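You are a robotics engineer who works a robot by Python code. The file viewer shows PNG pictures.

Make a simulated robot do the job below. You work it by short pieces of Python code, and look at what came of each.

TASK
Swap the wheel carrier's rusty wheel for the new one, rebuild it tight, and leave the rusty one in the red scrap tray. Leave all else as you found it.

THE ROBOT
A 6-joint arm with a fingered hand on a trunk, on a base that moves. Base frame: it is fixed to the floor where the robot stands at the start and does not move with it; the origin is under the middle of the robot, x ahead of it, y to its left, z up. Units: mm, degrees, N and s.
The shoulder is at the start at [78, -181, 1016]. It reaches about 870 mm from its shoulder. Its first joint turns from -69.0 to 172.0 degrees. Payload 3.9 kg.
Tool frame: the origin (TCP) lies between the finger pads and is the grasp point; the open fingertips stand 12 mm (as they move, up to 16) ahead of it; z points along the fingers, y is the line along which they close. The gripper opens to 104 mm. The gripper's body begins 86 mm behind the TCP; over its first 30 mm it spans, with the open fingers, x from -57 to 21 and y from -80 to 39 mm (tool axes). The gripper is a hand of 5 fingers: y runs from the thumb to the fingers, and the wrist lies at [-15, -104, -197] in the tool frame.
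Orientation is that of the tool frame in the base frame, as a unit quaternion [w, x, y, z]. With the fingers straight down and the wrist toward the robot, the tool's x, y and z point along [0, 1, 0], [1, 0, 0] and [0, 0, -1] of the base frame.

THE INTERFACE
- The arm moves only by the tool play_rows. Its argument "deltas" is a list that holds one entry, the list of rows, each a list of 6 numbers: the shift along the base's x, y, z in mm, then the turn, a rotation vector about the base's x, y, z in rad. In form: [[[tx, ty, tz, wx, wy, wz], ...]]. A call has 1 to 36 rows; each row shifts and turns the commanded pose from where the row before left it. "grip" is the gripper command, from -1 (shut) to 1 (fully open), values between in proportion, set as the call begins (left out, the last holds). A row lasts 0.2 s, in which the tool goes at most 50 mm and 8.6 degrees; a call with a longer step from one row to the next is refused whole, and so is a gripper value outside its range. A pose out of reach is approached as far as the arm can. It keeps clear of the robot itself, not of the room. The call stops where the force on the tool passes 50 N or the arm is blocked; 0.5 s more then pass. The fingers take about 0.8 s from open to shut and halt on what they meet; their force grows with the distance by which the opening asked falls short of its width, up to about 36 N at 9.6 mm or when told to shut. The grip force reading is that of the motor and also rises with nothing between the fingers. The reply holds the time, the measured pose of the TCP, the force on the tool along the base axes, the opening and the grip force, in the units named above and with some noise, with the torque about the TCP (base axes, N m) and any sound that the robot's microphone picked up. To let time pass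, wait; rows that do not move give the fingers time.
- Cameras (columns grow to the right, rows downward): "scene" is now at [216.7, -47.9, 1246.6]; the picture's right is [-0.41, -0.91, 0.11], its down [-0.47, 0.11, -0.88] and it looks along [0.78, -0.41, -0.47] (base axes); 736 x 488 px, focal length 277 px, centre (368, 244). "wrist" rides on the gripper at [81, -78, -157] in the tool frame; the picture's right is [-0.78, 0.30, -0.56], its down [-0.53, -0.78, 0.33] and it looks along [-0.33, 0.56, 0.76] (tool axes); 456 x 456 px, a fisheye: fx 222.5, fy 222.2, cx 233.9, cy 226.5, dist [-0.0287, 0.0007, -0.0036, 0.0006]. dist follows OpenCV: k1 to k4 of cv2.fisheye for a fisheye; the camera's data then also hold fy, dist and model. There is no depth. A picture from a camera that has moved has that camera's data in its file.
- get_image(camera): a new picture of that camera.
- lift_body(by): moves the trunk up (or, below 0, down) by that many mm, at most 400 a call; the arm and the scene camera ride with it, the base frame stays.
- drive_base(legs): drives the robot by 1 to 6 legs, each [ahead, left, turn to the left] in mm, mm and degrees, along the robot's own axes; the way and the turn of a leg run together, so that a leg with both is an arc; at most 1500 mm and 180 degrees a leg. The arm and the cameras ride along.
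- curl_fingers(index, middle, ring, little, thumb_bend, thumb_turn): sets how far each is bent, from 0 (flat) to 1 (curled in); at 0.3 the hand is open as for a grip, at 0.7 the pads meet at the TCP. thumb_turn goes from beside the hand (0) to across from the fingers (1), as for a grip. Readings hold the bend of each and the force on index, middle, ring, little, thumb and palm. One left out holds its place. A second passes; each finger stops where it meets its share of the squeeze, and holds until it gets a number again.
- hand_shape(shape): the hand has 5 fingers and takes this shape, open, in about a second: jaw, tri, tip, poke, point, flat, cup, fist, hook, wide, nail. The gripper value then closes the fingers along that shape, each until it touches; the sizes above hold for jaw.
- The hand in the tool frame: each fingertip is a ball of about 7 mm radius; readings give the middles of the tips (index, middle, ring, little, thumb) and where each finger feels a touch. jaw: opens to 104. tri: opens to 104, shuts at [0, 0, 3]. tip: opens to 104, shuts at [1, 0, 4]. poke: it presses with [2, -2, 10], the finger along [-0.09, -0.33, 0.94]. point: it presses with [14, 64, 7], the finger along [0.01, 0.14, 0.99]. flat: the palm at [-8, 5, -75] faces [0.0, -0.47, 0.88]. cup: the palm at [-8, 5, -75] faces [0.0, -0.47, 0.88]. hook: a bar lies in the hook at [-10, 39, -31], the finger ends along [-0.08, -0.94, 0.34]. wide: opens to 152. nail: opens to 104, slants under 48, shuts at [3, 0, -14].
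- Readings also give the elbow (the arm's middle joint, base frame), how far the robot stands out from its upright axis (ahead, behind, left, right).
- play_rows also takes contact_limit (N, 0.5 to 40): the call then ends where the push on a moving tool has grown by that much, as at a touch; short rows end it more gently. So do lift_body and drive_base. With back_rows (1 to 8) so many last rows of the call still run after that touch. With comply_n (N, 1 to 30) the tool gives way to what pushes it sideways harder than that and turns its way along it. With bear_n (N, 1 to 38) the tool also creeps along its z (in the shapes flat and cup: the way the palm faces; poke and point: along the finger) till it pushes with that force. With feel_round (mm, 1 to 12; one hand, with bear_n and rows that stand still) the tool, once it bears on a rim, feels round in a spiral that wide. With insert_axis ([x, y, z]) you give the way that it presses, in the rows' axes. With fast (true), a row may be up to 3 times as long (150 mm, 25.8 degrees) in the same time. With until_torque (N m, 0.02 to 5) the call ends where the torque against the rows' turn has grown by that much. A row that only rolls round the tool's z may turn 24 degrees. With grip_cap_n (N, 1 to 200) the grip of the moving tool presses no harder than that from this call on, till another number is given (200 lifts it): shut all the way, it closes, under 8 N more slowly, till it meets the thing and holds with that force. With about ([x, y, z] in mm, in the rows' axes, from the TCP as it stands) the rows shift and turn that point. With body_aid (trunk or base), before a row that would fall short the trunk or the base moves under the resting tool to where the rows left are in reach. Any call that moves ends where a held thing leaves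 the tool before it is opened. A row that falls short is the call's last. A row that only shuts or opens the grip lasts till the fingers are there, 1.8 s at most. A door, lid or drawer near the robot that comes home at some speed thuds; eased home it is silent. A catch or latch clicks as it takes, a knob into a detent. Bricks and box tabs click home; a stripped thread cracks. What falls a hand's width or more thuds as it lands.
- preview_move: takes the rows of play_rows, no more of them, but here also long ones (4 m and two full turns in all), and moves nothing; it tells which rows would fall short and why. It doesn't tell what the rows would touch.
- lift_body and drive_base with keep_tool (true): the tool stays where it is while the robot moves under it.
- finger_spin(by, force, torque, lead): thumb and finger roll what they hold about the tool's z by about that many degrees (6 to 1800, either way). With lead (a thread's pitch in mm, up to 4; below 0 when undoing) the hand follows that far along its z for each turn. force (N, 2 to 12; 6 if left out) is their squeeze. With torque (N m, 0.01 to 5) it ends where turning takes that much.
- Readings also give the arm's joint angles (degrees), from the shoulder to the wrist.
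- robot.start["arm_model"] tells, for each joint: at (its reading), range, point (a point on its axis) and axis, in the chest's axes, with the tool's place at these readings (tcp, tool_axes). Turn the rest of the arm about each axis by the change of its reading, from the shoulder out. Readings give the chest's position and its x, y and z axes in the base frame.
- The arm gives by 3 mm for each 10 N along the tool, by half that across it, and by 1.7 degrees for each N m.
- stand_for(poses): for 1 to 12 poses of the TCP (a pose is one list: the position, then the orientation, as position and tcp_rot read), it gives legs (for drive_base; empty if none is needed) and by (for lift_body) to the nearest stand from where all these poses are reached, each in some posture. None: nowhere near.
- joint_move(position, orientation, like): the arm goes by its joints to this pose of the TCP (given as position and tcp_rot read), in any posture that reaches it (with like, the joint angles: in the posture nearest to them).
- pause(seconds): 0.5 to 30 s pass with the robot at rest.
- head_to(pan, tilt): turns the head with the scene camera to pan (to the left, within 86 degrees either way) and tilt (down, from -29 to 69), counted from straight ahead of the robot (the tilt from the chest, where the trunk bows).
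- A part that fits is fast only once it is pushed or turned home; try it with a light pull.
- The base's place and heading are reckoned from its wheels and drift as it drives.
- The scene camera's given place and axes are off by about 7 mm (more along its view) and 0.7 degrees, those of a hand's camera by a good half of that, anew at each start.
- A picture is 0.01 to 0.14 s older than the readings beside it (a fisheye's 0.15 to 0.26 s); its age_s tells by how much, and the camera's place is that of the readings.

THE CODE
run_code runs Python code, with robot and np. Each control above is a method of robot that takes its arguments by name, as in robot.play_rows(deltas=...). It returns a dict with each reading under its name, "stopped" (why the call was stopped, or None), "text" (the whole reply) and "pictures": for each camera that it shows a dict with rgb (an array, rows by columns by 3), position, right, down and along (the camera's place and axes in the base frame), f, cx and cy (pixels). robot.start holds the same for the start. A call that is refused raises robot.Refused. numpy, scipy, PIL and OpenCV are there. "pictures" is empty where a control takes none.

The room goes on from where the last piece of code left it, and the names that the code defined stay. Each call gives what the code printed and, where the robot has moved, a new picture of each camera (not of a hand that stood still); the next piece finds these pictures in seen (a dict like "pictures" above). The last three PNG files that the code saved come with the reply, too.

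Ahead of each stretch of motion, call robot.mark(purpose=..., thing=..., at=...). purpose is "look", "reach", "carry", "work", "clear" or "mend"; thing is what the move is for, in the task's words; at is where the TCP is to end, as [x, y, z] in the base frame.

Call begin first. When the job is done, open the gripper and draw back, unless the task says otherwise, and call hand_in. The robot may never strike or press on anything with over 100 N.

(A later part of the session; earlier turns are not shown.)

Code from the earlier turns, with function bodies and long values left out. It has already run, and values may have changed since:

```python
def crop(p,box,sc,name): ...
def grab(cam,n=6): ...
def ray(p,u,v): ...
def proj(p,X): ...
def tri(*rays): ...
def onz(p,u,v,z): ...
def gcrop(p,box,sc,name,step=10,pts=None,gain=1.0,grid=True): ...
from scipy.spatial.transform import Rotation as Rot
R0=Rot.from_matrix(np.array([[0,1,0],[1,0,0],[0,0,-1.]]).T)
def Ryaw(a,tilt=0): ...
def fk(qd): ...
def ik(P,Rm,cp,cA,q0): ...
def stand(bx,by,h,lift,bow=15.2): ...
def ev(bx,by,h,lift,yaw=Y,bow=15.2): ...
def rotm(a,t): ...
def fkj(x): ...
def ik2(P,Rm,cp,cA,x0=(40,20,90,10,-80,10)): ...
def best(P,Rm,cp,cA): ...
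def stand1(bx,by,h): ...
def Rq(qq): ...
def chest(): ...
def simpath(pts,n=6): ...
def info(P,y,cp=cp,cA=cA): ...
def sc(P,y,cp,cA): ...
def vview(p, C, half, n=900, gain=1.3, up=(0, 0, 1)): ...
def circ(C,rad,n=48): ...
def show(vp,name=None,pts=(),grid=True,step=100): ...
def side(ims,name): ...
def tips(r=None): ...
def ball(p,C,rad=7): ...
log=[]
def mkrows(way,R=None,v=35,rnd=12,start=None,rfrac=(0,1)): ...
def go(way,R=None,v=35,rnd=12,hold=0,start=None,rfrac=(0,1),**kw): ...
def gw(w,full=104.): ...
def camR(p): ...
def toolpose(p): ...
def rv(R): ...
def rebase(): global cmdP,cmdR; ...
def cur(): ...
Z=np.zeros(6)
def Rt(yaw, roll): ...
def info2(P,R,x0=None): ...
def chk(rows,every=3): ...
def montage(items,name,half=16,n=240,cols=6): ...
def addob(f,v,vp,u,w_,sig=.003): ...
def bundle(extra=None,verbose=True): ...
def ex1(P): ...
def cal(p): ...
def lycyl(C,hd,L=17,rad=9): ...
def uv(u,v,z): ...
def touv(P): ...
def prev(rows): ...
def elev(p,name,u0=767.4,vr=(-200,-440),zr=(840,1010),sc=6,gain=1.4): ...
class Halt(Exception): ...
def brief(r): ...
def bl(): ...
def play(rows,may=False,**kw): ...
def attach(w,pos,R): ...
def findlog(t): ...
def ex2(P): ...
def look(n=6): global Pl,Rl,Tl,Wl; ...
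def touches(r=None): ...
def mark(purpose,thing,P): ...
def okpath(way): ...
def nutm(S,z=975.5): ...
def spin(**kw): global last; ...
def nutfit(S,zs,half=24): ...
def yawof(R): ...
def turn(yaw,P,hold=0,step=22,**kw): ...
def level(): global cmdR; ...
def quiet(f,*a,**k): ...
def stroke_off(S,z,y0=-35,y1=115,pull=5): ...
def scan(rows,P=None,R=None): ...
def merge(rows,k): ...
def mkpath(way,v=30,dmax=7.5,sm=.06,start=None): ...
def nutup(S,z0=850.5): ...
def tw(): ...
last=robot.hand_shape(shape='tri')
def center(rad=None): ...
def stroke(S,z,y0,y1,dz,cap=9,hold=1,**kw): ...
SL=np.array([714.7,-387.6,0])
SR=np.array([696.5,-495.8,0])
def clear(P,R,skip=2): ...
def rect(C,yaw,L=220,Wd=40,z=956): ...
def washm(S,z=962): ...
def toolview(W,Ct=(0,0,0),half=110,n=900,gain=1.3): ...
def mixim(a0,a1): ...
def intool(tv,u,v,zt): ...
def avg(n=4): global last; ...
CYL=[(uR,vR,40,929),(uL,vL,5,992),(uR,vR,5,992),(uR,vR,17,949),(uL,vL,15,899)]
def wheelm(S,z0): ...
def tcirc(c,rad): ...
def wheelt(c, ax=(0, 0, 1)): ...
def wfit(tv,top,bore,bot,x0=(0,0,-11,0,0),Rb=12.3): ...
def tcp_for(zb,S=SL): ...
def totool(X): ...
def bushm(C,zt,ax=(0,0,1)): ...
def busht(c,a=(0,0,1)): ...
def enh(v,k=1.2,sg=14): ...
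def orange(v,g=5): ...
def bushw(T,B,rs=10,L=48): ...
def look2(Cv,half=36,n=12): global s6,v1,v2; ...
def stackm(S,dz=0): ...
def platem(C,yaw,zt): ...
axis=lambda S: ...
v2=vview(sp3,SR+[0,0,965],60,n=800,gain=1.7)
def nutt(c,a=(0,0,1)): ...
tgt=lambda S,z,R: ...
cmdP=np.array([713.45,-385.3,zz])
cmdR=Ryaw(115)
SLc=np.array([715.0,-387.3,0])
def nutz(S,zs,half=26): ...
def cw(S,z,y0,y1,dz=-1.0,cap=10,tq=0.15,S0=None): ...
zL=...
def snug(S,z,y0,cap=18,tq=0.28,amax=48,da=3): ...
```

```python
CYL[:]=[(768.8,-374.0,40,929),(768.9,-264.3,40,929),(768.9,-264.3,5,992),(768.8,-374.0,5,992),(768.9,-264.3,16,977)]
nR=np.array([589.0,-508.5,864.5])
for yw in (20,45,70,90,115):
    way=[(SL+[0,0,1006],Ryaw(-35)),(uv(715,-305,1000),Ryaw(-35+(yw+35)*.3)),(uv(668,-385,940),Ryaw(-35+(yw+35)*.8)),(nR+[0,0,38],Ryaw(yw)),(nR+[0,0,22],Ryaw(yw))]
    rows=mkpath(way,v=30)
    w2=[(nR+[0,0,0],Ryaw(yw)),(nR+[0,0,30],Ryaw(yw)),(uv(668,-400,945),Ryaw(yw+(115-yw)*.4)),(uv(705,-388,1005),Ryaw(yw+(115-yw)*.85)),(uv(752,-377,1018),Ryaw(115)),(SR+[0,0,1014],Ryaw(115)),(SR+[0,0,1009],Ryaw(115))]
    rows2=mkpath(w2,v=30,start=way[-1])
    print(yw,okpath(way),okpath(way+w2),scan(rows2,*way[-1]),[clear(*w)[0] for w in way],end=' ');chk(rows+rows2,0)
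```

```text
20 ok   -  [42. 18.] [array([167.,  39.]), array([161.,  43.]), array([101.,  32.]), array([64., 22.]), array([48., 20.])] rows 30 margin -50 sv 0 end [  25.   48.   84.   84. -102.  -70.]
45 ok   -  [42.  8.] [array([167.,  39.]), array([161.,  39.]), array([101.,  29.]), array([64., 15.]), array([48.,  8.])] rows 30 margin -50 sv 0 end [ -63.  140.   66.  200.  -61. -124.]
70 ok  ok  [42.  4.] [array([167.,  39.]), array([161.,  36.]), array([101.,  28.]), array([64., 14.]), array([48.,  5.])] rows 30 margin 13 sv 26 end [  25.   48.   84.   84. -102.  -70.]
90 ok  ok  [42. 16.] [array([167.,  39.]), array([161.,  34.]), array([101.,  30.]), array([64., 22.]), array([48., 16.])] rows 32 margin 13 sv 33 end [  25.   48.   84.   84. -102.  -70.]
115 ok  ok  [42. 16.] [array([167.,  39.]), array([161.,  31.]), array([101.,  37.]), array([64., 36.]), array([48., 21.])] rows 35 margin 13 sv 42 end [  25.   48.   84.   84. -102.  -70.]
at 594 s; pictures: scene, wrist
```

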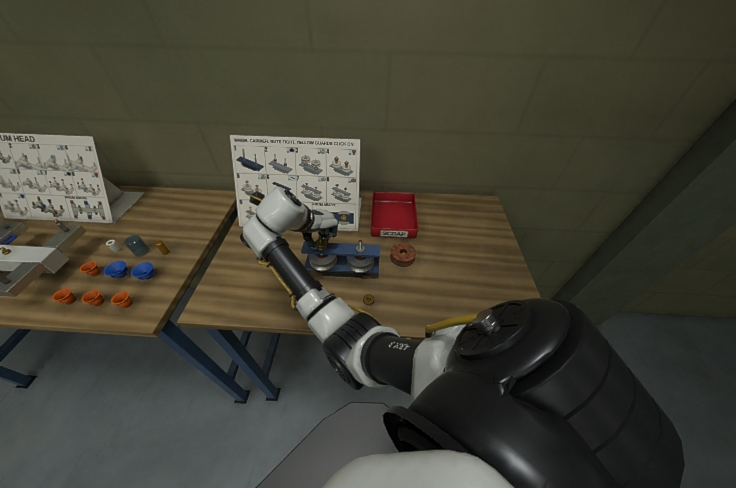

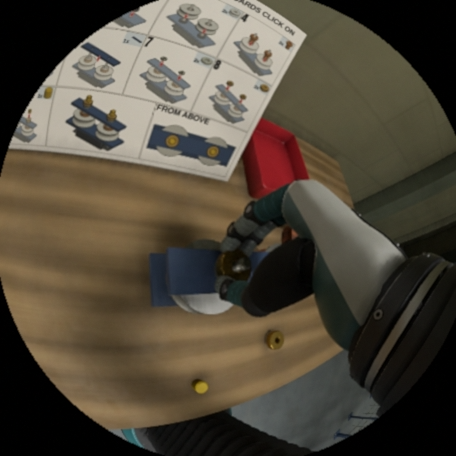

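```python
mark('clear','left nut',SL+[0,0,1006])
play([Z],grip=gw(52),may=True)
rebase();yw=115
way=[(SL+[0,0,1006],Ryaw(-33)),(uv(715,-300,1003),Ryaw(12)),(uv(668,-380,945),Ryaw(88)),(nR+[0,0,38],Ryaw(yw)),(nR+[0,0,22],Ryaw(yw))]
rows=mkpath(way,v=30);print(scan(rows[3:],cmdP+np.sum([d[:3] for d in rows[:3]],0),Rot.from_rotvec(np.sum([d[3:] for d in rows[:3]],0))*cmdR));chk(rows,0)
mark('reach','right nut',nR-[0,0,1])
play(rows+[Z]*3)
W=look(8)
v1=vview(W,nR,35,n=700,gain=1.6)
side([show(enh(v1,.5),None,[circ(nR,16),circ(nR,5),circ(nR-[0,0,10],16)],step=50)],'a.png')
```

```text
t 595.2 pos [717.5, -384.4, 972.6] rot [ -0.1  -0.2 -38. ] F [0.1, 0.1, 0.3] T [0.01, 0.0, 0.0] w 52.3 gf 0.1 ff [0.0, 0.0, 0.0, 0.0, 0.0, 0.0]
   | mean force: [1.27, -0.01, -0.41]
   cmd [ 717.4 -385.6  972.4] [  0.    -0.33 -37.64]
[48. 21.]
rows 24 margin 16 sv 46 end [ -4.  50. 101.  85. -80. -71.]
t 601.4 pos [588.8, -508.7, 886.4] rot [  0.2   0.  115.2] F [0.6, -0.3, 0.9] T [-0.01, 0.0, -0.01] w 52.3 gf 0.0 ff [0.0, 0.0, 0.0, 0.0, 0.0, 0.0]
   | mean force: [0.02, 0.02, -0.07]
   cmd [ 589.  -508.5  886.5] [ -0.   0. 115.]
at 601 s; pictures: scene, wrist, a.png
```

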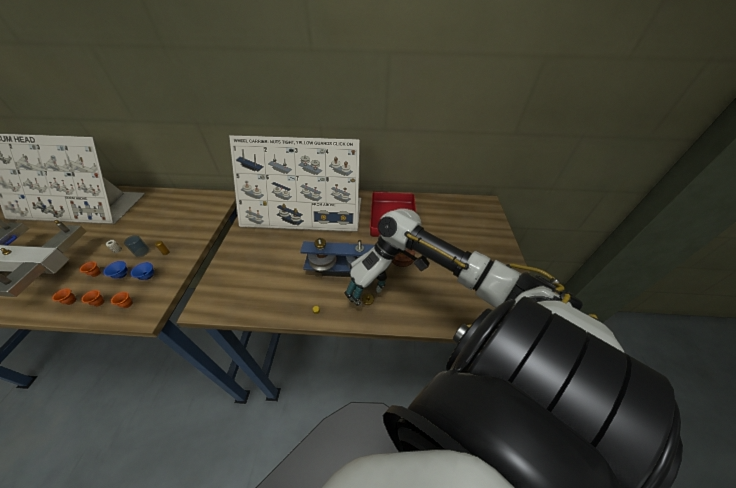

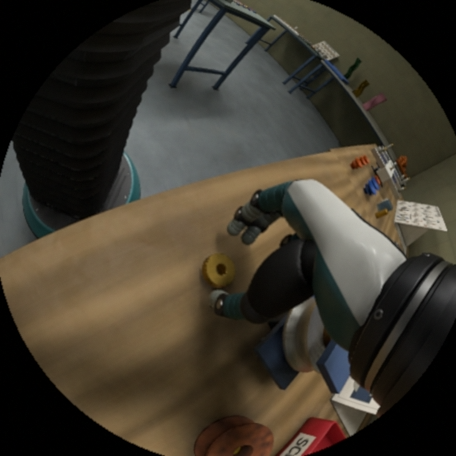

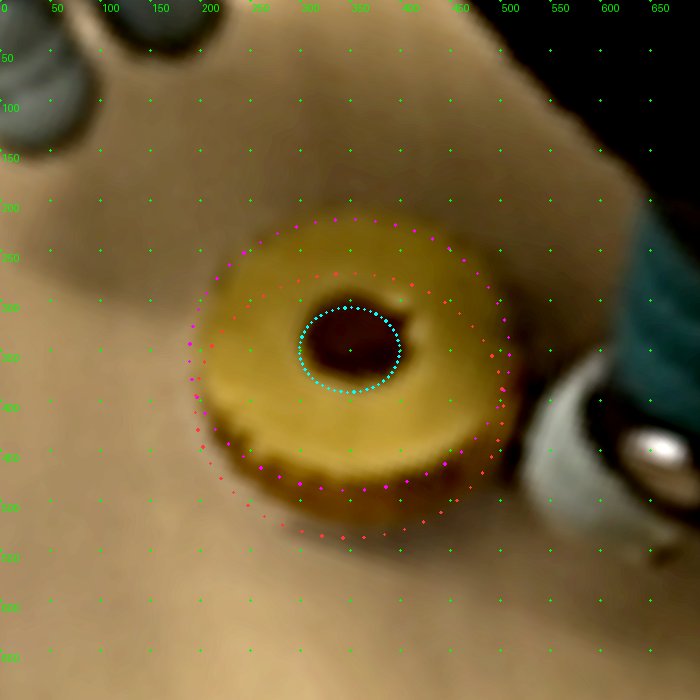

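```python
c=onz(v1,356,337,864.5);print(c)
q=c+(cmdP-Pl)/2;q[2]=863.8
go([q],v=10,hold=1,may=True)
play([Z,Z,Z],grip=-1,grip_cap_n=10,may=True);print(center())
assert 20<last['grip_width']<29 and center() is not None
mark('carry','right nut',SR+[0,0,979])
Rn=Ryaw(115);cn=np.array([0.3,-0.8,0])
w2=[(cmdP+[0,0,26],Rn),(uv(668,-396,945),Rn),(uv(705,-382,1005),Rn),(uv(752,-375,1019),Rn),(tgt(SR,1015,Rn),Rn),(tgt(SR,1008,Rn),Rn)]
rows=mkpath(w2,v=24);print(scan(rows));chk(rows,0)
play(rows+[Z]*3)
look2(SR+[0,0,995],34)
Cn=Pl+Rl.apply(cn+[0,0,-1])
mm=[circ(Cn,16),circ(Cn,5),axis(SR),circ(SR+[0,0,962],12)]
side([show(enh(v1,.5),None,mm,step=50),show(enh(v2,.6),None,mm,step=50)],'a.png');print(center(),v1['right'],v2['right'])
```

```text
[ 590.12382405 -507.33285635  864.5       ]
t 602.7 pos [590.6, -507.4, 863.5] rot [3.000e-01 1.000e-01 1.152e+02] F [-0.5, 0.3, -0.7] T [0.01, 0.03, 0.01] w 52.3 gf 0.1 ff [0.0, 0.0, 0.0, 0.0, 0.0, 0.0]
   cmd [ 590.2 -507.2  863.8] [ -0.   0. 115.]
t 604.8 pos [590.7, -507.3, 863.5] rot [3.000e-01 1.000e-01 1.152e+02] F [0.2, -0.1, -0.9] T [0.02, -0.01, 0.04] w 24.5 gf 8.2 ff [3.7, 3.8, 0.1, 0.0, 7.1, 0.1]
   | mean force: [0.06, 0.14, 0.19]
   | touch: [[5.6, 12.9, 4.3], [-7.8, 11.9, 4.4], -, -, [-1.3, -16.3, 2.8]]
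   cmd [ 590.2 -507.2  863.8] [ -0.   0. 115.]
(array([-0.1, -1.2]), 15.2, array([ 591.3, -508.3,  859.7]))
[30.  6.]
rows 12 margin 13 sv 63 end [  26.   47.   84.   83. -102.  -70.]
t 608.6 pos [696.1, -495.1, 1007.8] rot [3.000e-01 1.000e-01 1.152e+02] F [0.1, -0.5, -0.6] T [-0.02, -0.01, 0.01] w 21.8 gf 10.2 ff [4.6, 5.4, 0.0, 0.0, 9.5, 0.0]
   | mean force: [0.03, -0.08, -0.71]
   | touch: [[6.9, 13.3, 4.6], [-7.4, 12.6, 4.6], -, -, [-0.3, -16.3, 3.1]]
   cmd [ 696.4 -494.9 1008. ] [  0.  -0. 115.]
(array([ 0.4, -0.8]), 15.5, array([ 696. , -496. , 1003.7])) [ 0.93793946 -0.34679902  0.        ] [-0.07029139 -0.9975265   0.        ]
at 609 s; pictures: scene, wrist, a.png
```

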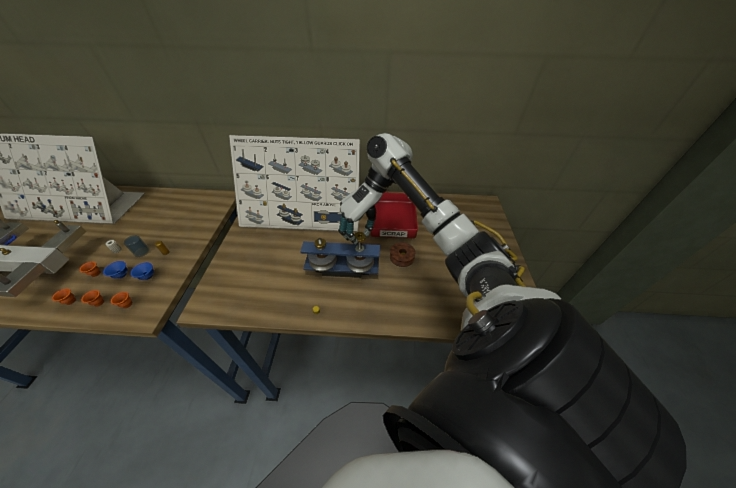

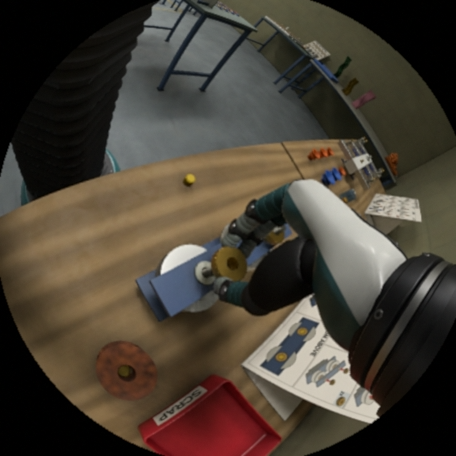

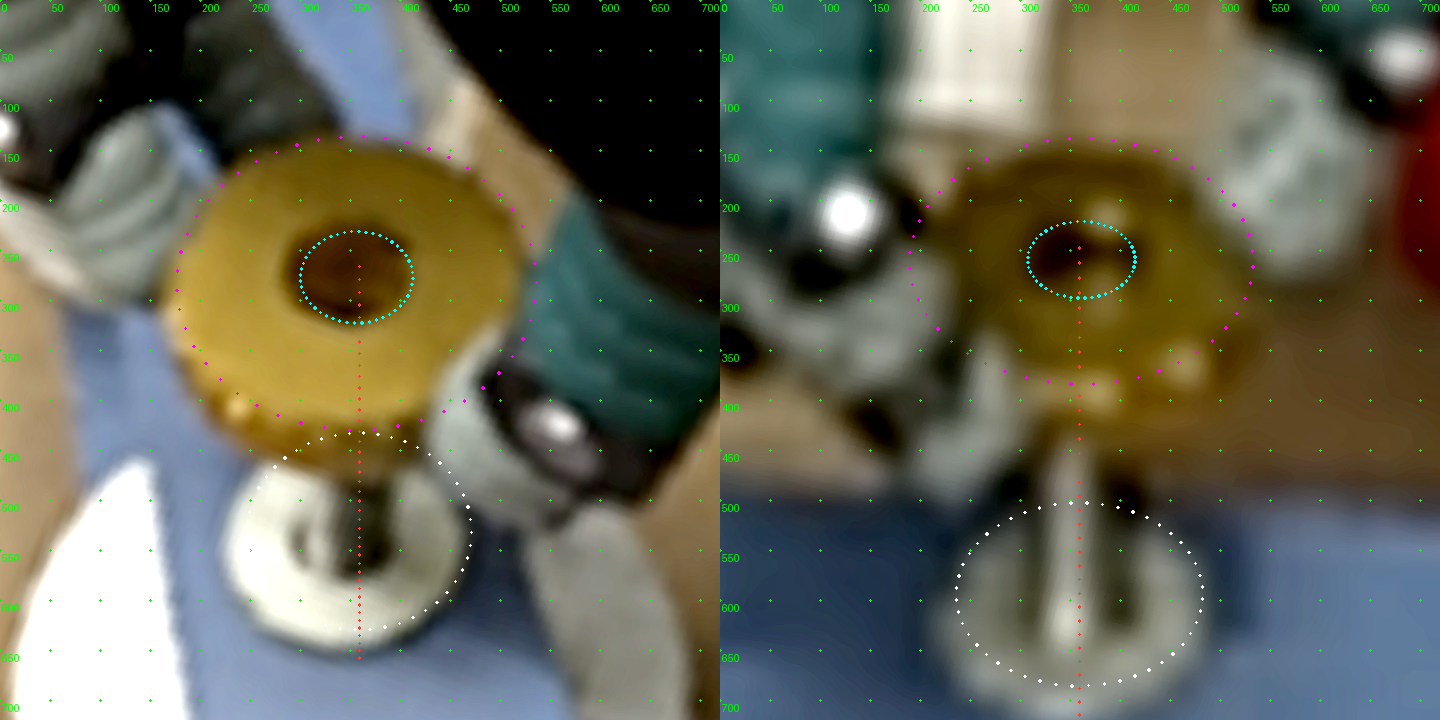

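```python
p=cmdP+[0.3,0.9,0];p[2]=0
r=go([p+[0,0,1005.5],p+[0,0,998],p+[0,0,976]],v=3,rnd=1,contact_limit=3.5,hold=1,may=True)
print(r['stopped']);zz=cmdP[2];cmdP=p+[0,0,zz];cmdR=Rn
look2(SR+[0,0,982],34)
Cn=Pl+Rl.apply(cn+[0,0,-1])
mm=[circ(Cn,16),circ(Cn,5),axis(SR),circ(SR+[0,0,991],4.5)]
side([show(enh(v1,.5),None,mm,step=50),show(enh(v2,.6),None,mm,step=50)],'a.png');print(center())
for e in log:
    if 'cmdP' in e and np.linalg.norm(e['cmdP'][:2]-SR[:2])<4 and 965<e['cmdP'][2]<985 and e['grasp_force']>5 and e['time']<400:
        print(e['time'],e['cmdP'].round(1),round(yawof(e['cmdR'])),e['position'],e.get('mean force',e['contact_force']),e['torque'],e['grasp_force'])
```

```text
t 612.5 pos [697.2, -494.1, 980.5] rot [3.000e-01 1.000e-01 1.152e+02] F [-0.8, 0.1, 0.4] T [0.04, 0.01, 0.06] w 22.6 gf 10.0 ff [4.9, 5.1, 0.1, 0.0, 9.2, 0.0]
   | touch: [[5.8, 13.2, 3.9], [-8.3, 12.4, 3.7], -, -, [-0.3, -16.4, 2.3]]
   | stopped in row 17: the force on the tool changed by as much as was asked; the commanded pose now lies on the row's line, as far along as the tool got
   cmd [ 697.2 -494.1  980.5] [2.9000e-01 1.0000e-01 1.1518e+02]
stopped in row 17: the force on the tool changed by as much as was asked; the commanded pose now lies on the row's line, as far along as the tool got
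(array([-0.5, -0.9]), 15.5, array([ 698. , -494.7,  977.2]))
85.2 [ 696.8 -495.5  973.5] -9 [697.5, -493.8, 974.6] [0.33, 0.61, 0.11] [0.01, -0.01, 0.0] 5.4
88.7 [ 695.9 -497.2  973.5] -9 [695.9, -497.9, 974.2] [0.26, -1.66, 0.05] [-0.03, -0.02, 0.0] 16.2
89.2 [ 695.9 -497.2  973.5] -6 [695.7, -498.3, 974.3] [0.8, -2.5, -0.2] [-0.01, -0.04, -0.07] 15.9
89.8 [ 695.9 -497.2  973.5] -3 [696.0, -498.2, 974.4] [2.2, -4.7, 0.0] [-0.01, -0.01, -0.07] 15.7
90.3 [ 695.9 -497.2  973.5] -1 [696.1, -498.4, 974.4] [1.5, -3.2, -0.1] [-0.02, -0.02, -0.01] 16.1
91.0 [ 695.9 -497.2  973.5] 2 [696.1, -498.1, 974.4] [2.6, -5.2, -1.3] [-0.02, -0.02, -0.05] 15.6
91.6 [ 695.9 -497.2  973.5] 6 [696.1, -498.3, 974.5] [2.8, -4.6, 0.0] [0.0, -0.01, -0.05] 16.2
160.9 [ 696.8 -495.5  975.5] -30 [696.8, -495.3, 975.7] [-0.09, -0.1, -0.16] [0.0, 0.01, 0.04] 7.0
163.5 [ 696.8 -495.5  978.5] 110 [696.1, -495.4, 977.6] [-2.38, -2.16, -0.49] [-0.01, 0.03, -0.02] 6.9
164.5 [ 696.8 -495.5  981.5] 110 [696.0, -494.7, 980.4] [-1.79, -1.7, -6.0] [0.01, 0.01, -0.02] 6.8
170.2 [ 696.8 -495.5  976.1] -35 [697.5, -496.6, 976.1] [0.36, -0.01, 0.21] [0.03, -0.04, -0.01] 6.4
172.6 [ 696.8 -495.5  981.1] 115 [697.0, -495.2, 979.0] [-2.17, -1.04, -5.55] [0.0, -0.03, -0.01] 7.0
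178.2 [ 696.8 -495.5  976.7] -35 [697.2, -495.4, 976.7] [0.81, -0.45, 0.06] [-0.02, -0.06, 0.0] 7.4
180.6 [ 696.8 -495.5  981.7] 115 [697.2, -495.7, 980.8] [-1.79, -0.91, -5.53] [0.03, 0.03, -0.04] 7.0
186.1 [ 696.8 -495.5  977.3] -35 [698.3, -495.6, 978.9] [0.48, -0.29, -0.04] [0.0, -0.02, 0.02] 6.9
188.6 [ 696.8 -495.5  982.3] 115 [696.3, -495.0, 980.5] [-3.24, -0.14, -2.66] [0.01, 0.03, -0.05] 7.1
193.3 [ 696.8 -495.5  977.9] -35 [696.5, -494.2, 978.1] [0.44, 0.02, 0.14] [-0.01, 0.01, -0.01] 7.1
195.9 [ 696.8 -495.5  982.9] 115 [697.2, -496.4, 982.5] [-0.56, -1.98, -5.66] [0.04, 0.0, -0.04] 6.7
200.9 [ 696.8 -495.5  978.6] -35 [696.5, -494.8, 978.6] [0.05, 0.49, 0.03] [0.0, 0.01, 0.03] 6.9
203.3 [ 696.8 -495.5  983.6] 115 [697.4, -496.4, 982.6] [1.5, -0.83, -3.82] [0.03, 0.02, -0.01] 7.1
207.6 [ 696.8 -495.5  979.2] -35 [697.0, -495.3, 980.1] [-0.13, 0.07, 0.08] [-0.01, -0.03, 0.01] 7.0
at 612 s; pictures: scene, wrist, a.png
```

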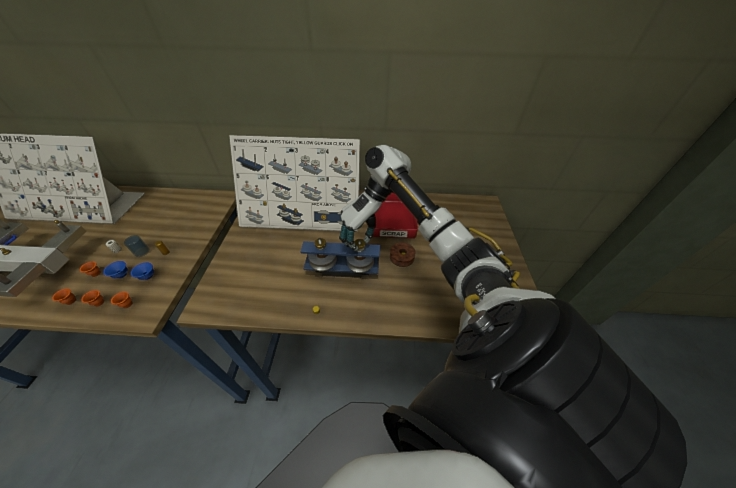

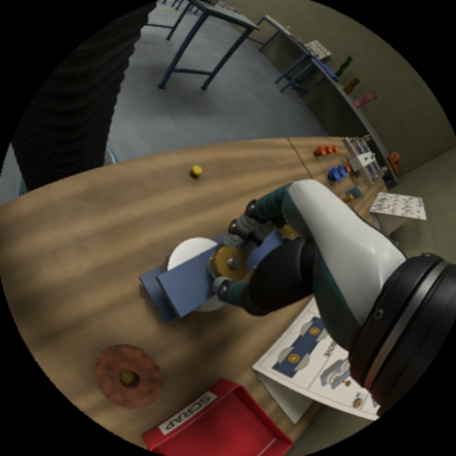

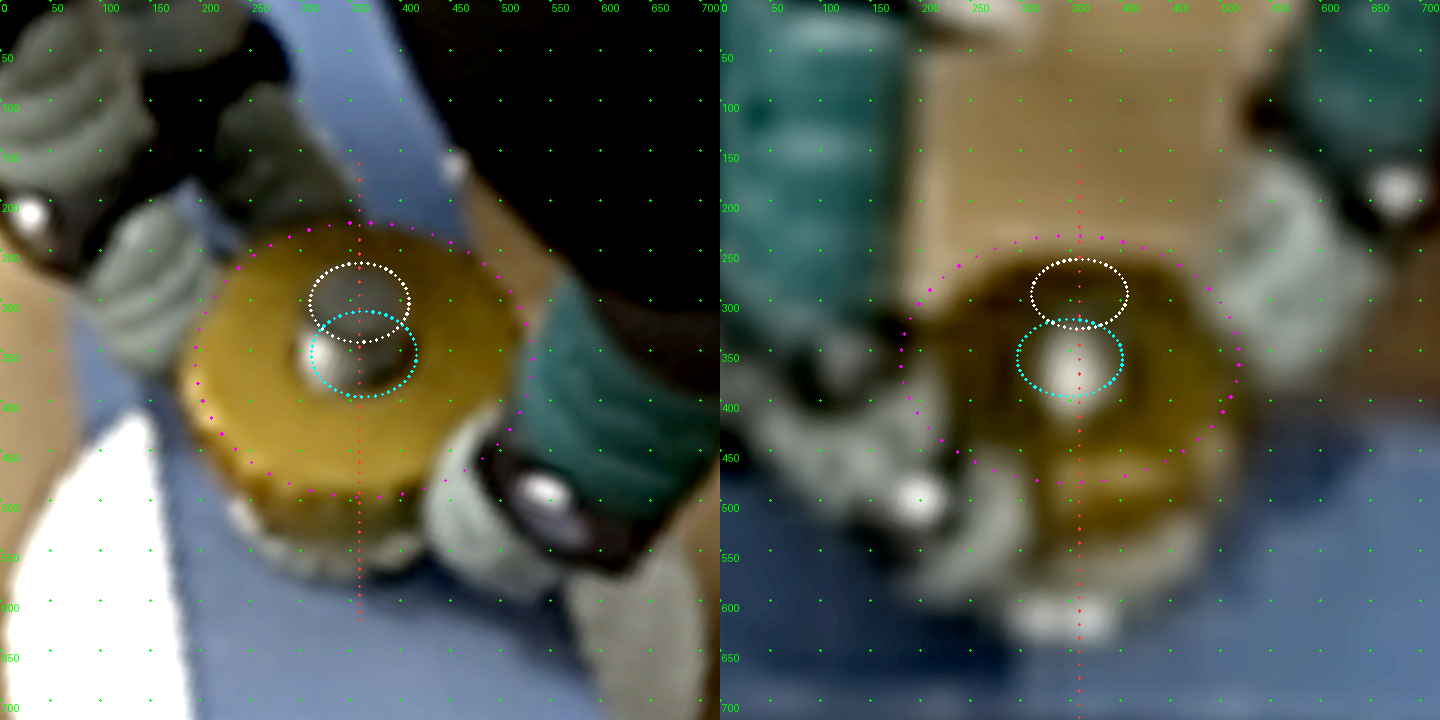

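```python
mark('work','right nut',SR+[0,0,973])
SRc=np.array([696.7,-495.2,0])
r=turn(-35,SRc+[0,0,978.6],hold=1,may=True,until_torque=0.15)
zR=977.8
if not r['stopped']:
    for i in range(4):
        r=cw(SRc,zR,115,-35,dz=-0.95);zR-=0.625
        if r['stopped']:break
nutz(SR,(976,978,980))
```

```text
t 614.6 pos [697.4, -495.2, 978.3] rot [  0.5  -0.5 -35.1] F [2.8, -0.1, 0.7] T [-0.03, 0.02, -0.01] w 24.1 gf 10.1 ff [5.5, 6.2, 0.1, 0.0, 8.8, 0.1]
   | touch: [[6.3, 13.2, 3.1], [-7.7, 12.8, 4.1], -, -, [-0.3, -15.8, 4.1]]
   cmd [ 696.7 -495.2  978.6] [  0.   0. -35.]
t 621.8 z 977.8 c0 (array([-0.2, -1.7]), 15.5) ff0 [4.4, 3.6, 0.0, 0.0, 7.3, 0.0] | F [2.1, -1.9, -0.1] T [0.01, 0.02, 0.04] ff [5.9, 6.5, 0.0, 0.1, 8.8, 0.0] pos [697.5, -496.8, 976.2] yaw -35 None []
t 629.3 z 977.175 c0 (array([ 0.7, -0.8]), 15.2) ff0 [4.0, 2.3, 0.1, 0.0, 5.5, 0.0] | F [0.9, -0.1, -0.1] T [-0.01, -0.02, 0.05] ff [5.2, 2.5, 0.0, 0.1, 5.9, 0.0] pos [697.8, -495.9, 973.6] yaw -34 None []
t 636.0 z 976.55 c0 (array([1.2, 0.2]), 15.6) ff0 [2.0, 3.3, 0.0, 0.1, 4.3, 0.0] | F [0.6, 1.2, 1.0] T [0.03, 0.04, -0.01] ff [4.7, 5.8, 0.1, 0.0, 8.6, 0.1] pos [697.7, -496.9, 973.9] yaw -35 None []
t 643.0 z 975.925 c0 (array([ 0.3, -0.9]), 14.9) ff0 [1.7, 3.0, 0.0, 0.0, 3.7, 0.0] | F [1.4, 2.6, 1.6] T [-0.03, 0.04, 0.04] ff [4.2, 5.1, 0.0, 0.0, 8.5, 0.0] pos [696.0, -496.3, 973.3] yaw -35 None []
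at 643 s; pictures: scene, wrist, a.png
```

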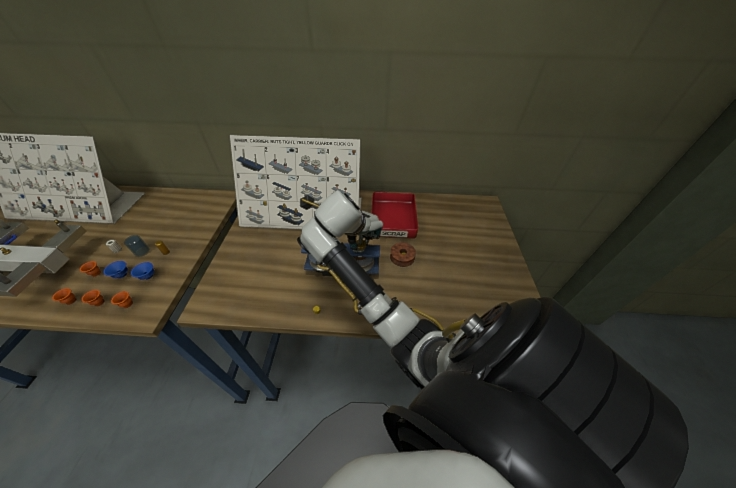

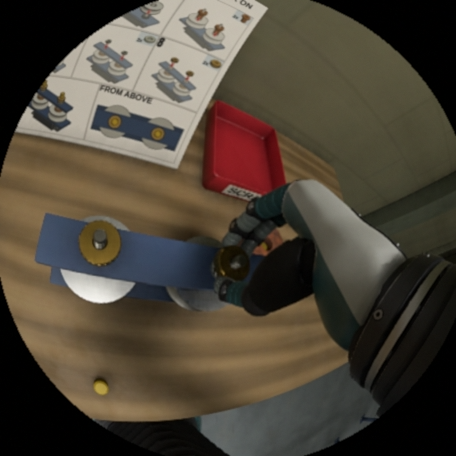

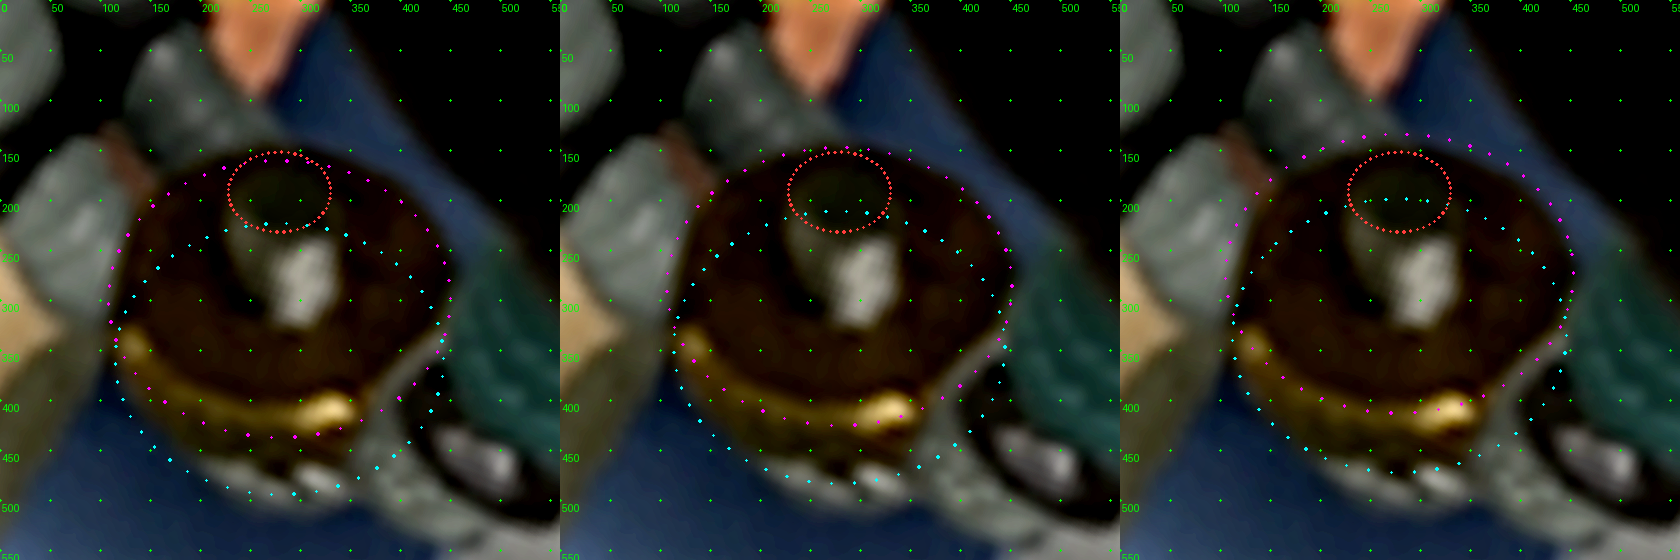

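```python
done=False
for i in range(4):
    r=cw(SRc+[0.3,0,0],zR,115,-35,dz=-0.7);zR-=0.6
    if r['stopped']:done=True;break
def cwf(S,z,y0,y1,cap=18,tq=0.28,step=7):
    quiet(play,[Z],grip=gw(40),may=True)
    quiet(turn,y0,S+[0,0,z])
    quiet(play,[Z,Z],grip=-1,grip_cap_n=cap);c0=center();f0=last['finger forces']
    r=quiet(turn,y1,S+[0,0,z-0.6],hold=1,step=step,may=True,until_torque=tq)
    print('t',r['time'],'z',z,'c0',c0 and c0[:2],'ff0',f0,'| F',r['contact_force'],'T',r['torque'],'ff',r['finger forces'],'pos',r['position'],'yaw',round(yawof(Rq(r['tcp_rot']))),r['stopped'],center())
    return r
if not done:
    r=cwf(SRc,zR,115,-35);zR-=0.5
    if not r['stopped'] and r['torque'][2]<0.15:
        r=cwf(SRc,zR,115,-35)
nutz(SR,(974,976,978))
```

```text
t 649.9 z 975.3 c0 (array([ 0.2, -0.6]), 15.6) ff0 [6.4, 3.6, 0.0, 0.1, 7.9, 0.0] | F [1.4, 1.2, 1.0] T [0.03, -0.06, 0.01] ff [7.2, 4.0, 0.0, 0.1, 9.1, 0.0] pos [697.3, -496.3, 975.0] yaw -35 None []
t 657.5 z 974.6999999999999 c0 (array([ 0.9, -0.5]), 15.4) ff0 [5.8, 5.4, 0.1, 0.0, 10.1, 0.0] | F [1.8, 0.0, 1.4] T [0.03, -0.02, 0.05] ff [5.6, 3.6, 0.0, 0.0, 7.6, 0.0] pos [696.8, -496.3, 972.4] yaw -35 None []
t 664.6 z 974.0999999999999 c0 (array([-1.3, -0.7]), 15.1) ff0 [3.6, 1.9, 0.0, 0.1, 4.9, 0.0] | F [3.1, 2.1, 0.1] T [0.0, -0.06, 0.01] ff [7.1, 4.9, 0.0, 0.0, 9.3, 0.0] pos [697.4, -495.3, 971.7] yaw -35 None []
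t 672.2 z 973.4999999999999 c0 (array([ 0. , -0.4]), 15.5) ff0 [5.5, 3.7, 0.0, 0.1, 8.7, 0.0] | F [2.7, 0.8, 0.8] T [-0.02, 0.02, -0.02] ff [5.7, 4.5, 0.0, 0.0, 7.5, 0.0] pos [697.3, -496.2, 970.5] yaw -35 None []
t 682.7 z 972.8999999999999 c0 (array([ 1.1, -0.5]), 15.2) ff0 [7.7, 5.6, 0.0, 0.0, 12.4, 0.0] | F [-1.0, -1.4, -0.2] T [0.0, -0.02, 0.08] ff [9.4, 7.9, 0.0, 0.0, 17.5, 0.1] pos [696.9, -495.3, 969.5] yaw -35 None (array([ 1.3, -0.4]), 15.0, array([ 697.3, -494. ,  965.6]))
t 691.4 z 972.3999999999999 c0 (array([-1.2, -0.3]), 15.4) ff0 [9.1, 8.9, 0.0, 0.0, 16.2, 0.0] | F [3.3, -0.5, 0.6] T [0.04, -0.01, 0.34] ff [11.8, 6.7, 0.0, 0.0, 20.2, 0.0] pos [697.5, -496.6, 970.0] yaw 66 stopped in row 9: the torque grew by the amount asked; the commanded pose is now the measured one (array([ 0.9, -0.5]), 15.3, array([ 696.5, -496.6,  966.8]))
at 691 s; pictures: scene, wrist, a.png
```

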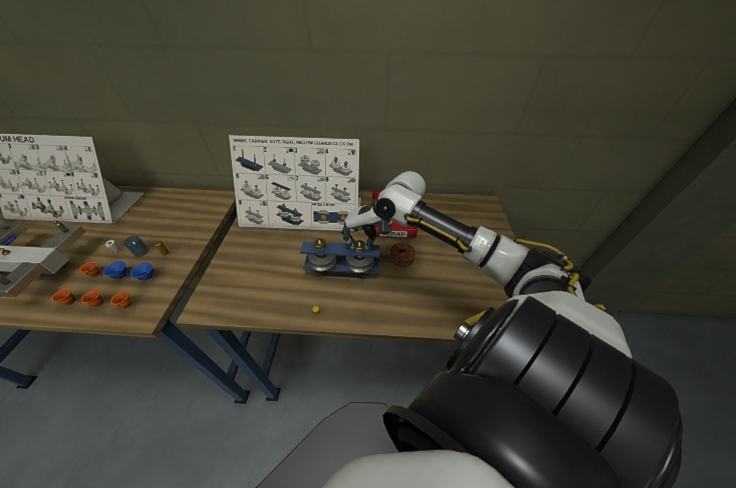

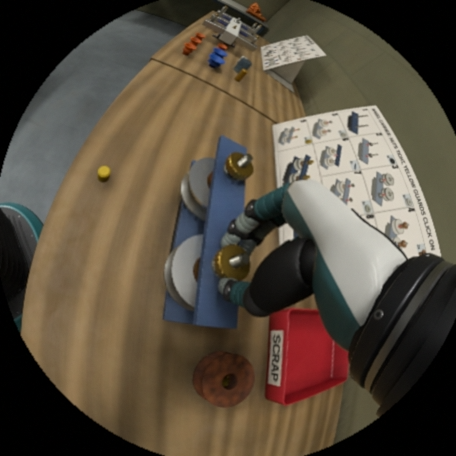

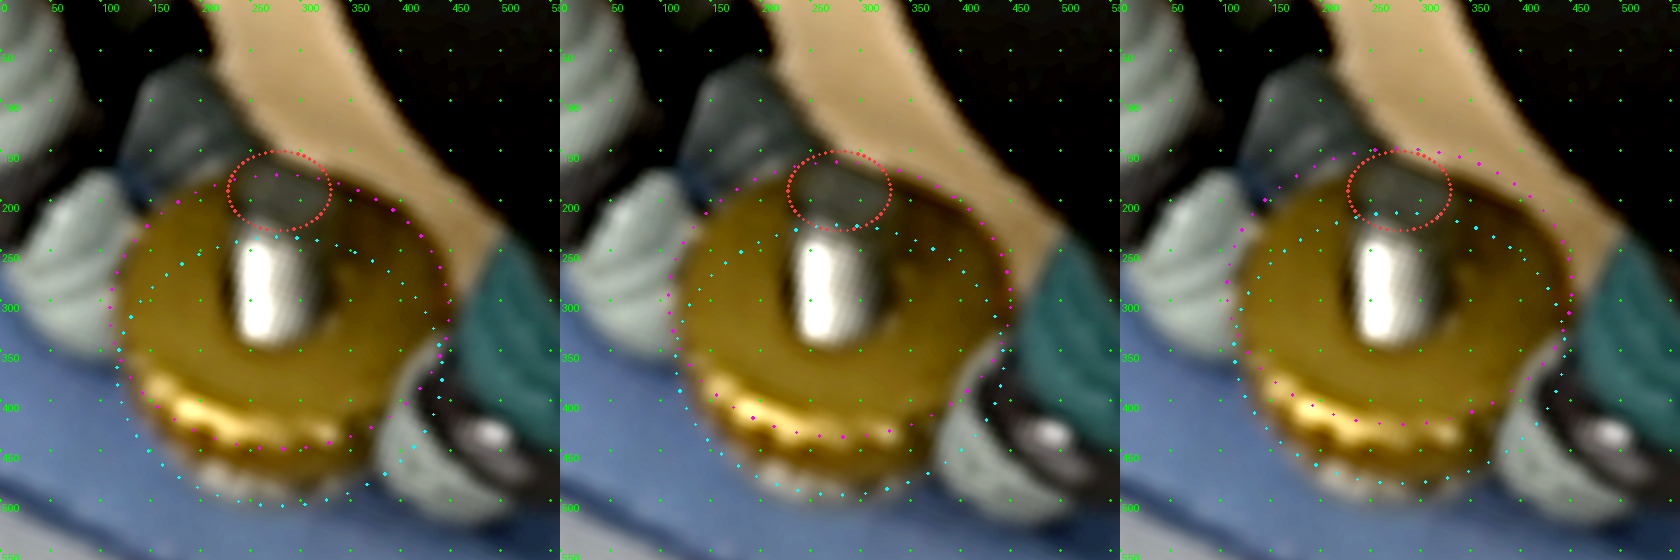

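```python
keys=set().union(*[set(e) for e in log]);print(keys)
for e in log:
    for l in e['text'].split('\n'):
        if any(w in l.lower() for w in('sound','click','crack','thud','micro')):print(e['time'],l)
for e in log:
    if e['time']<80: print(e['time'],e['position'],round(yawof(Rq(e['tcp_rot']))),e['contact_force'],e['grip_width'],e['grasp_force'],e.get('shape'),str(e['stopped'])[:40])
CYL.append((768.8,-374.0,16,977))
W=look(6);gL=np.array([569.8,-365.3,867.])
vg=vview(W,gL,30,n=600,gain=1.6);show(enh(vg,.5),'a.png',[circ(gL,8.5),circ(gL-[0,0,16.5],8.5)],step=50)
for yw in(66,80,95):
    way=[(SR+[0,0,1005],Ryaw(68)),(uv(715,-345,1003),Ryaw(70)),(uv(640,-278,945),Ryaw(yw)),(gL+[0,0,35],Ryaw(yw)),(gL+[0,0,18],Ryaw(yw)),(gL+[0,0,-6],Ryaw(yw))]
    rows=mkpath(way,v=30);print(yw,okpath(way),[clear(*w)[0] for w in way],end=' ');chk(rows,0)
```

```text
{'finger forces', 'trunk travel left (down, up)', 'text', 'stopped in row 5', 'stopped in row 9', 'contact_force', 'chest axes', 'chest position', 'stopped in row 17', 'grasp_force', 'touch', 'tcp_rot', 'stopped in row 3', 'stopped in row 7', 'stands out', 'stopped in row 11', "joints allow a turn about the tool's z of", 'joint angles', 'mean force', 'stopped in row 15', 'head pan, tilt', 'cmdR', 'grip_width', 'out of reach, approached as far as the arm can', 'stopped in row 8', 'shape', 'heard', 'stopped in row 10', 'robot x, y, heading', 'elbow', 'stopped', 'bend', 'fingertips', 'torque', 'position', 'cmdP', 'time'}
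213.8 heard: thud
19.8 [714.9, -387.0, 1020.9] -10 [-0.2, 0.8, -0.1] 59.1 13.8 tip None
22.2 [714.7, -382.0, 995.3] -10 [0.1, 0.3, -0.4] 50.8 0.1 tip None
22.9 [716.5, -384.8, 992.1] -10 [-1.1, -0.2, 0.0] 50.8 0.0 tip None
25.8 [716.9, -384.7, 993.4] -10 [-0.5, 1.6, 0.6] 10.7 11.9 tip None
27.2 [715.6, -384.2, 1001.2] -10 [2.5, 4.4, 0.4] 7.8 24.5 tip None
28.7 [714.7, -385.3, 1000.1] -10 [-1.0, 0.3, 0.0] 0.1 9.0 tip stopped in row 3: the held thing left th
31.8 [713.8, -427.5, 1026.9] 35 [-0.4, -0.3, -0.5] 35.8 0.0 tip None
35.5 [721.0, -448.8, 1021.2] 100 [0.1, -0.5, -0.3] 35.8 0.1 tip None
36.6 [710.4, -449.3, 992.7] 103 [-0.3, -0.5, -0.5] 26.1 0.1 tip None
38.2 [705.9, -450.3, 972.3] 103 [-0.4, -0.2, 0.5] 28.0 0.2 tip None
39.4 [707.5, -449.9, 968.7] 103 [-0.1, -0.3, -0.2] 28.0 0.1 tip None
41.1 [707.6, -450.0, 968.7] 103 [0.1, -0.2, -0.8] 12.2 3.8 tip None
46.3 [567.1, -364.3, 879.4] 107 [0.3, 0.2, -0.9] 11.9 4.0 tip None
48.7 [569.4, -364.7, 858.5] 107 [0.4, 0.3, 0.0] 13.3 4.0 tip stopped in row 9: the force on the tool 
50.4 [569.3, -365.0, 858.5] 107 [0.0, -0.1, 1.6] 35.9 3.1 tip None
51.5 [566.6, -364.9, 860.5] 107 [0.5, 0.1, 0.2] 35.9 0.0 tip stopped in row 3: the held thing left th
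56.6 [574.2, -381.1, 939.7] 86 [-0.2, 0.7, -0.3] 42.4 0.0 tri None
63.5 [695.0, -495.5, 1018.6] -9 [0.5, 0.6, 0.4] 42.4 0.2 tri None
65.4 [696.0, -495.0, 991.8] -9 [-0.3, 0.1, 1.0] 36.5 0.0 tri None
67.7 [696.5, -494.9, 992.0] -9 [2.1, 0.3, 0.6] 9.7 6.8 tri None
69.3 [696.4, -495.7, 996.4] -9 [2.5, 1.7, -1.1] 8.2 9.8 tri None
72.3 [739.3, -636.2, 873.7] -9 [0.1, -0.2, 0.0] 10.1 6.8 tri None
74.4 [740.5, -637.3, 861.4] -9 [0.4, 0.4, 0.8] 10.3 7.3 tri stopped in row 8: the force on the tool 
76.1 [740.3, -636.3, 864.1] -9 [-1.0, 0.3, 0.1] 38.0 0.0 tri None
78.9 [695.6, -494.7, 1018.6] -10 [-0.2, 0.1, -0.3] 38.0 0.0 tri None
66 ok  [array([166.,  38.]), array([164.,  58.]), array([106.,  53.]), array([63., 50.]), array([46., 47.]), array([22., 47.])] rows 13 margin 24 sv 53 end [ -2.  12. 110.  27. -73. -24.]
80 ok  [array([166.,  38.]), array([164.,  58.]), array([106.,  61.]), array([63., 58.]), array([46., 56.]), array([22., 56.])] rows 13 margin 26 sv 53 end [  1.  16. 107.  39. -77. -36.]
95 ok  [array([166.,  38.]), array([164.,  58.]), array([106.,  70.]), array([63., 61.]), array([46., 53.]), array([22., 49.])] rows 13 margin 27 sv 53 end [  5.  19. 103.  48. -83. -50.]
at 691 s; pictures: scene, wrist, a.png
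```

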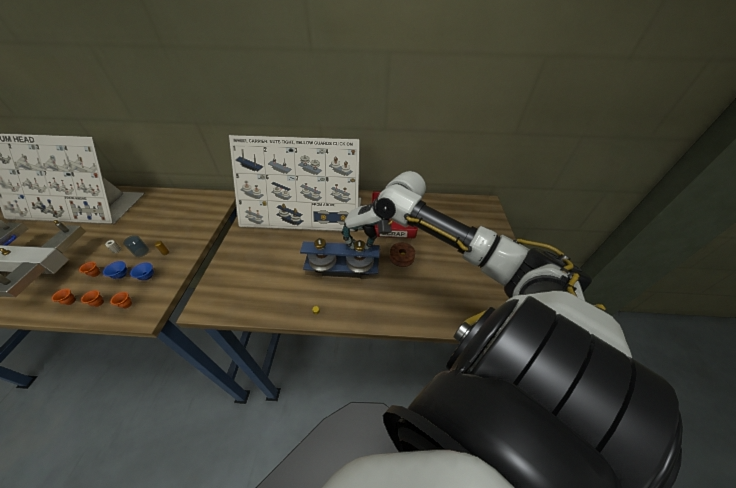

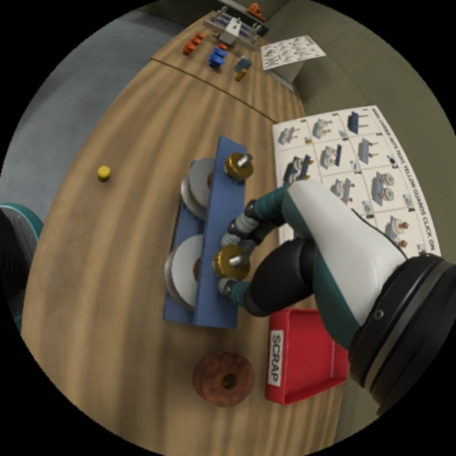

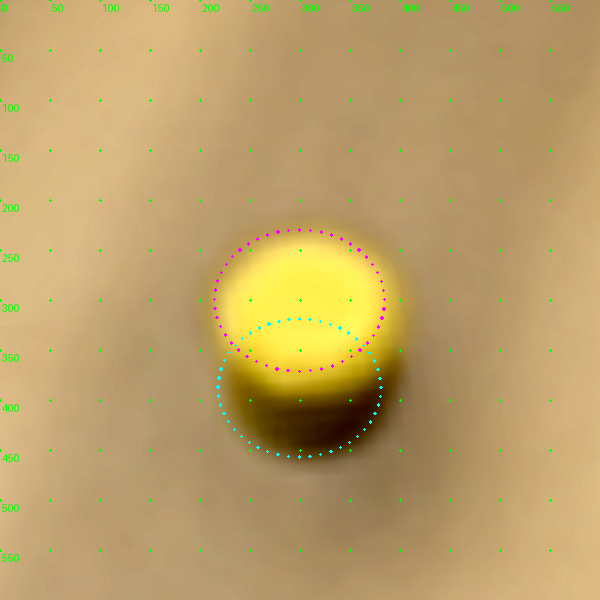

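```python
gL=onz(vg,309,306,867);print(gL)
mark('clear','right nut',SR+[0,0,1005])
play([Z],grip=gw(44),may=True);rebase()
yw=68
way=[(SR+[0,0,1005],Ryaw(68)),(uv(715,-345,1003),Ryaw(68)),(uv(640,-278,945),Ryaw(yw)),(gL+[0,0,35],Ryaw(yw)),(gL+[0,0,17],Ryaw(yw))]
mark('reach','left guard',gL+[0,0,-5])
play(mkpath(way,v=28)+[Z]*3)
W=look(8);vg=vview(W,gL,30,n=700,gain=1.6);show(enh(vg,.5),'a.png',[circ(gL,9),circ(gL-[0,0,16.5],9)],step=50)
```

```text
[ 570.84346771 -365.94756324  867.        ]
t 693.5 pos [697.6, -494.9, 969.9] rot [ 0.5 -0.2 65.3] F [-0.4, -0.7, 0.1] T [0.01, 0.0, 0.02] w 44.5 gf 0.0 ff [0.1, 0.1, 0.0, 0.0, 0.0, 0.0]
   | mean force: [0.94, -0.3, -0.19]
   cmd [ 697.5 -496.6  970. ] [ 0.51 -0.17 65.65]
t 696.6 pos [568.3, -366.9, 883.6] rot [ 0.3  0.1 67.8] F [0.2, 0.2, 0.5] T [0.0, 0.0, 0.03] w 44.5 gf 0.1 ff [0.1, 0.0, 0.1, 0.0, 0.0, 0.0]
   | mean force: [-0.05, -0.25, 0.01]
   cmd [ 570.8 -365.9  884. ] [ 0.  0. 68.]
at 697 s; pictures: scene, wrist, a.png
```

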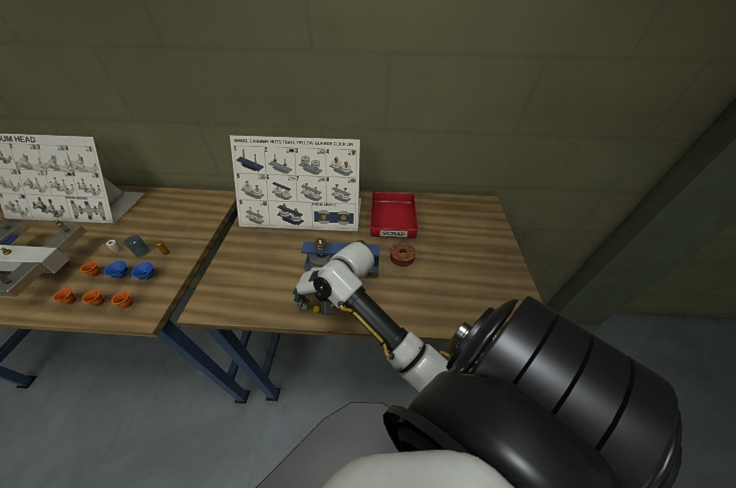

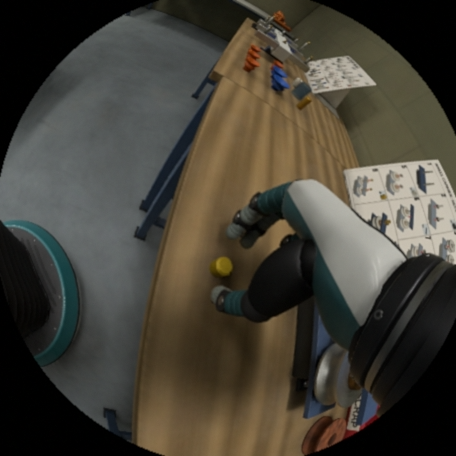

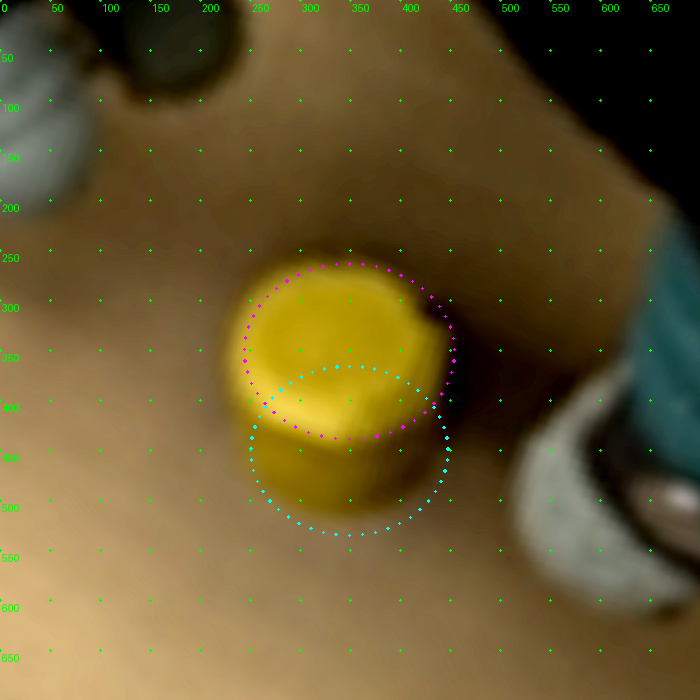

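```python
c1=onz(vg,337,352,865.5);c2=onz(vg,338,432,850.5);print(c1,c2)
c=(c1+c2)/2
q=c+(cmdP-Pl)*0.6+Ryaw(68).apply([0,0.5,0]);q[2]=862.2
go([q],v=9,hold=2,may=True)
W=look(6);tv0=toolview(W,(0,0,3),26,n=650,gain=1.7)
def guardt(c,a=(0,0,1),H=15):
    a=np.array(a,float);a/=np.linalg.norm(a);Rr=Rot.align_vectors([a],[[0,0,1]])[0]
    return [R0.apply(np.array(c,float)+Rr.apply(circ([0,0,h],rad))) for h,rad in((0,9.2),(H,9.2))]
play([Z,Z,Z],grip=-1,grip_cap_n=8,may=True);print(center(),last['fingertips'])
W=look(6);tv1=toolview(W,(0,0,3),26,n=650,gain=1.7)
side([show(enh(t,.5),None,guardt((0,0,-3.5)),step=50) for t in(tv0,tv1)],'a.png')
```

```text
[ 571.10347356 -364.66954508  865.5       ] [ 572.11289552 -364.27553525  850.5       ]
t 698.0 pos [574.2, -364.2, 862.6] rot [ 0.3  0.  67.8] F [-0.9, 0.4, 0.5] T [0.01, 0.01, -0.01] w 44.6 gf 0.1 ff [0.6, 0.0, 0.0, 0.1, 0.0, 0.0]
   | mean force: [-0.32, 0.27, 0.8]
   | touch: [[13.3, 30.9, 12.4], -, -, -, -]
   cmd [ 573.3 -363.4  862.2] [ 0.  0. 68.]
t 699.5 pos [574.0, -363.8, 862.6] rot [ 0.3  0.1 67.8] F [0.2, -0.3, 1.3] T [0.03, -0.01, 0.0] w 15.0 gf 0.0 ff [0.1, 1.7, 0.0, 0.0, 0.8, 0.1]
   | mean force: [0.03, 0.29, 0.36]
   | touch: [-, [-8.5, 7.4, 8.7], -, -, [-1.8, -11.1, 3.0]]
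   cmd [ 573.3 -363.4  862.2] [ 0.  0. 68.]
None [[7.9, 11.9, 3.3], [-8.3, 10.5, 3.5], [-25.1, -6.8, -54.8], [-36.6, -7.7, -62.4], [-0.1, -17.4, 2.3]]
at 700 s; pictures: scene, wrist, a.png
```

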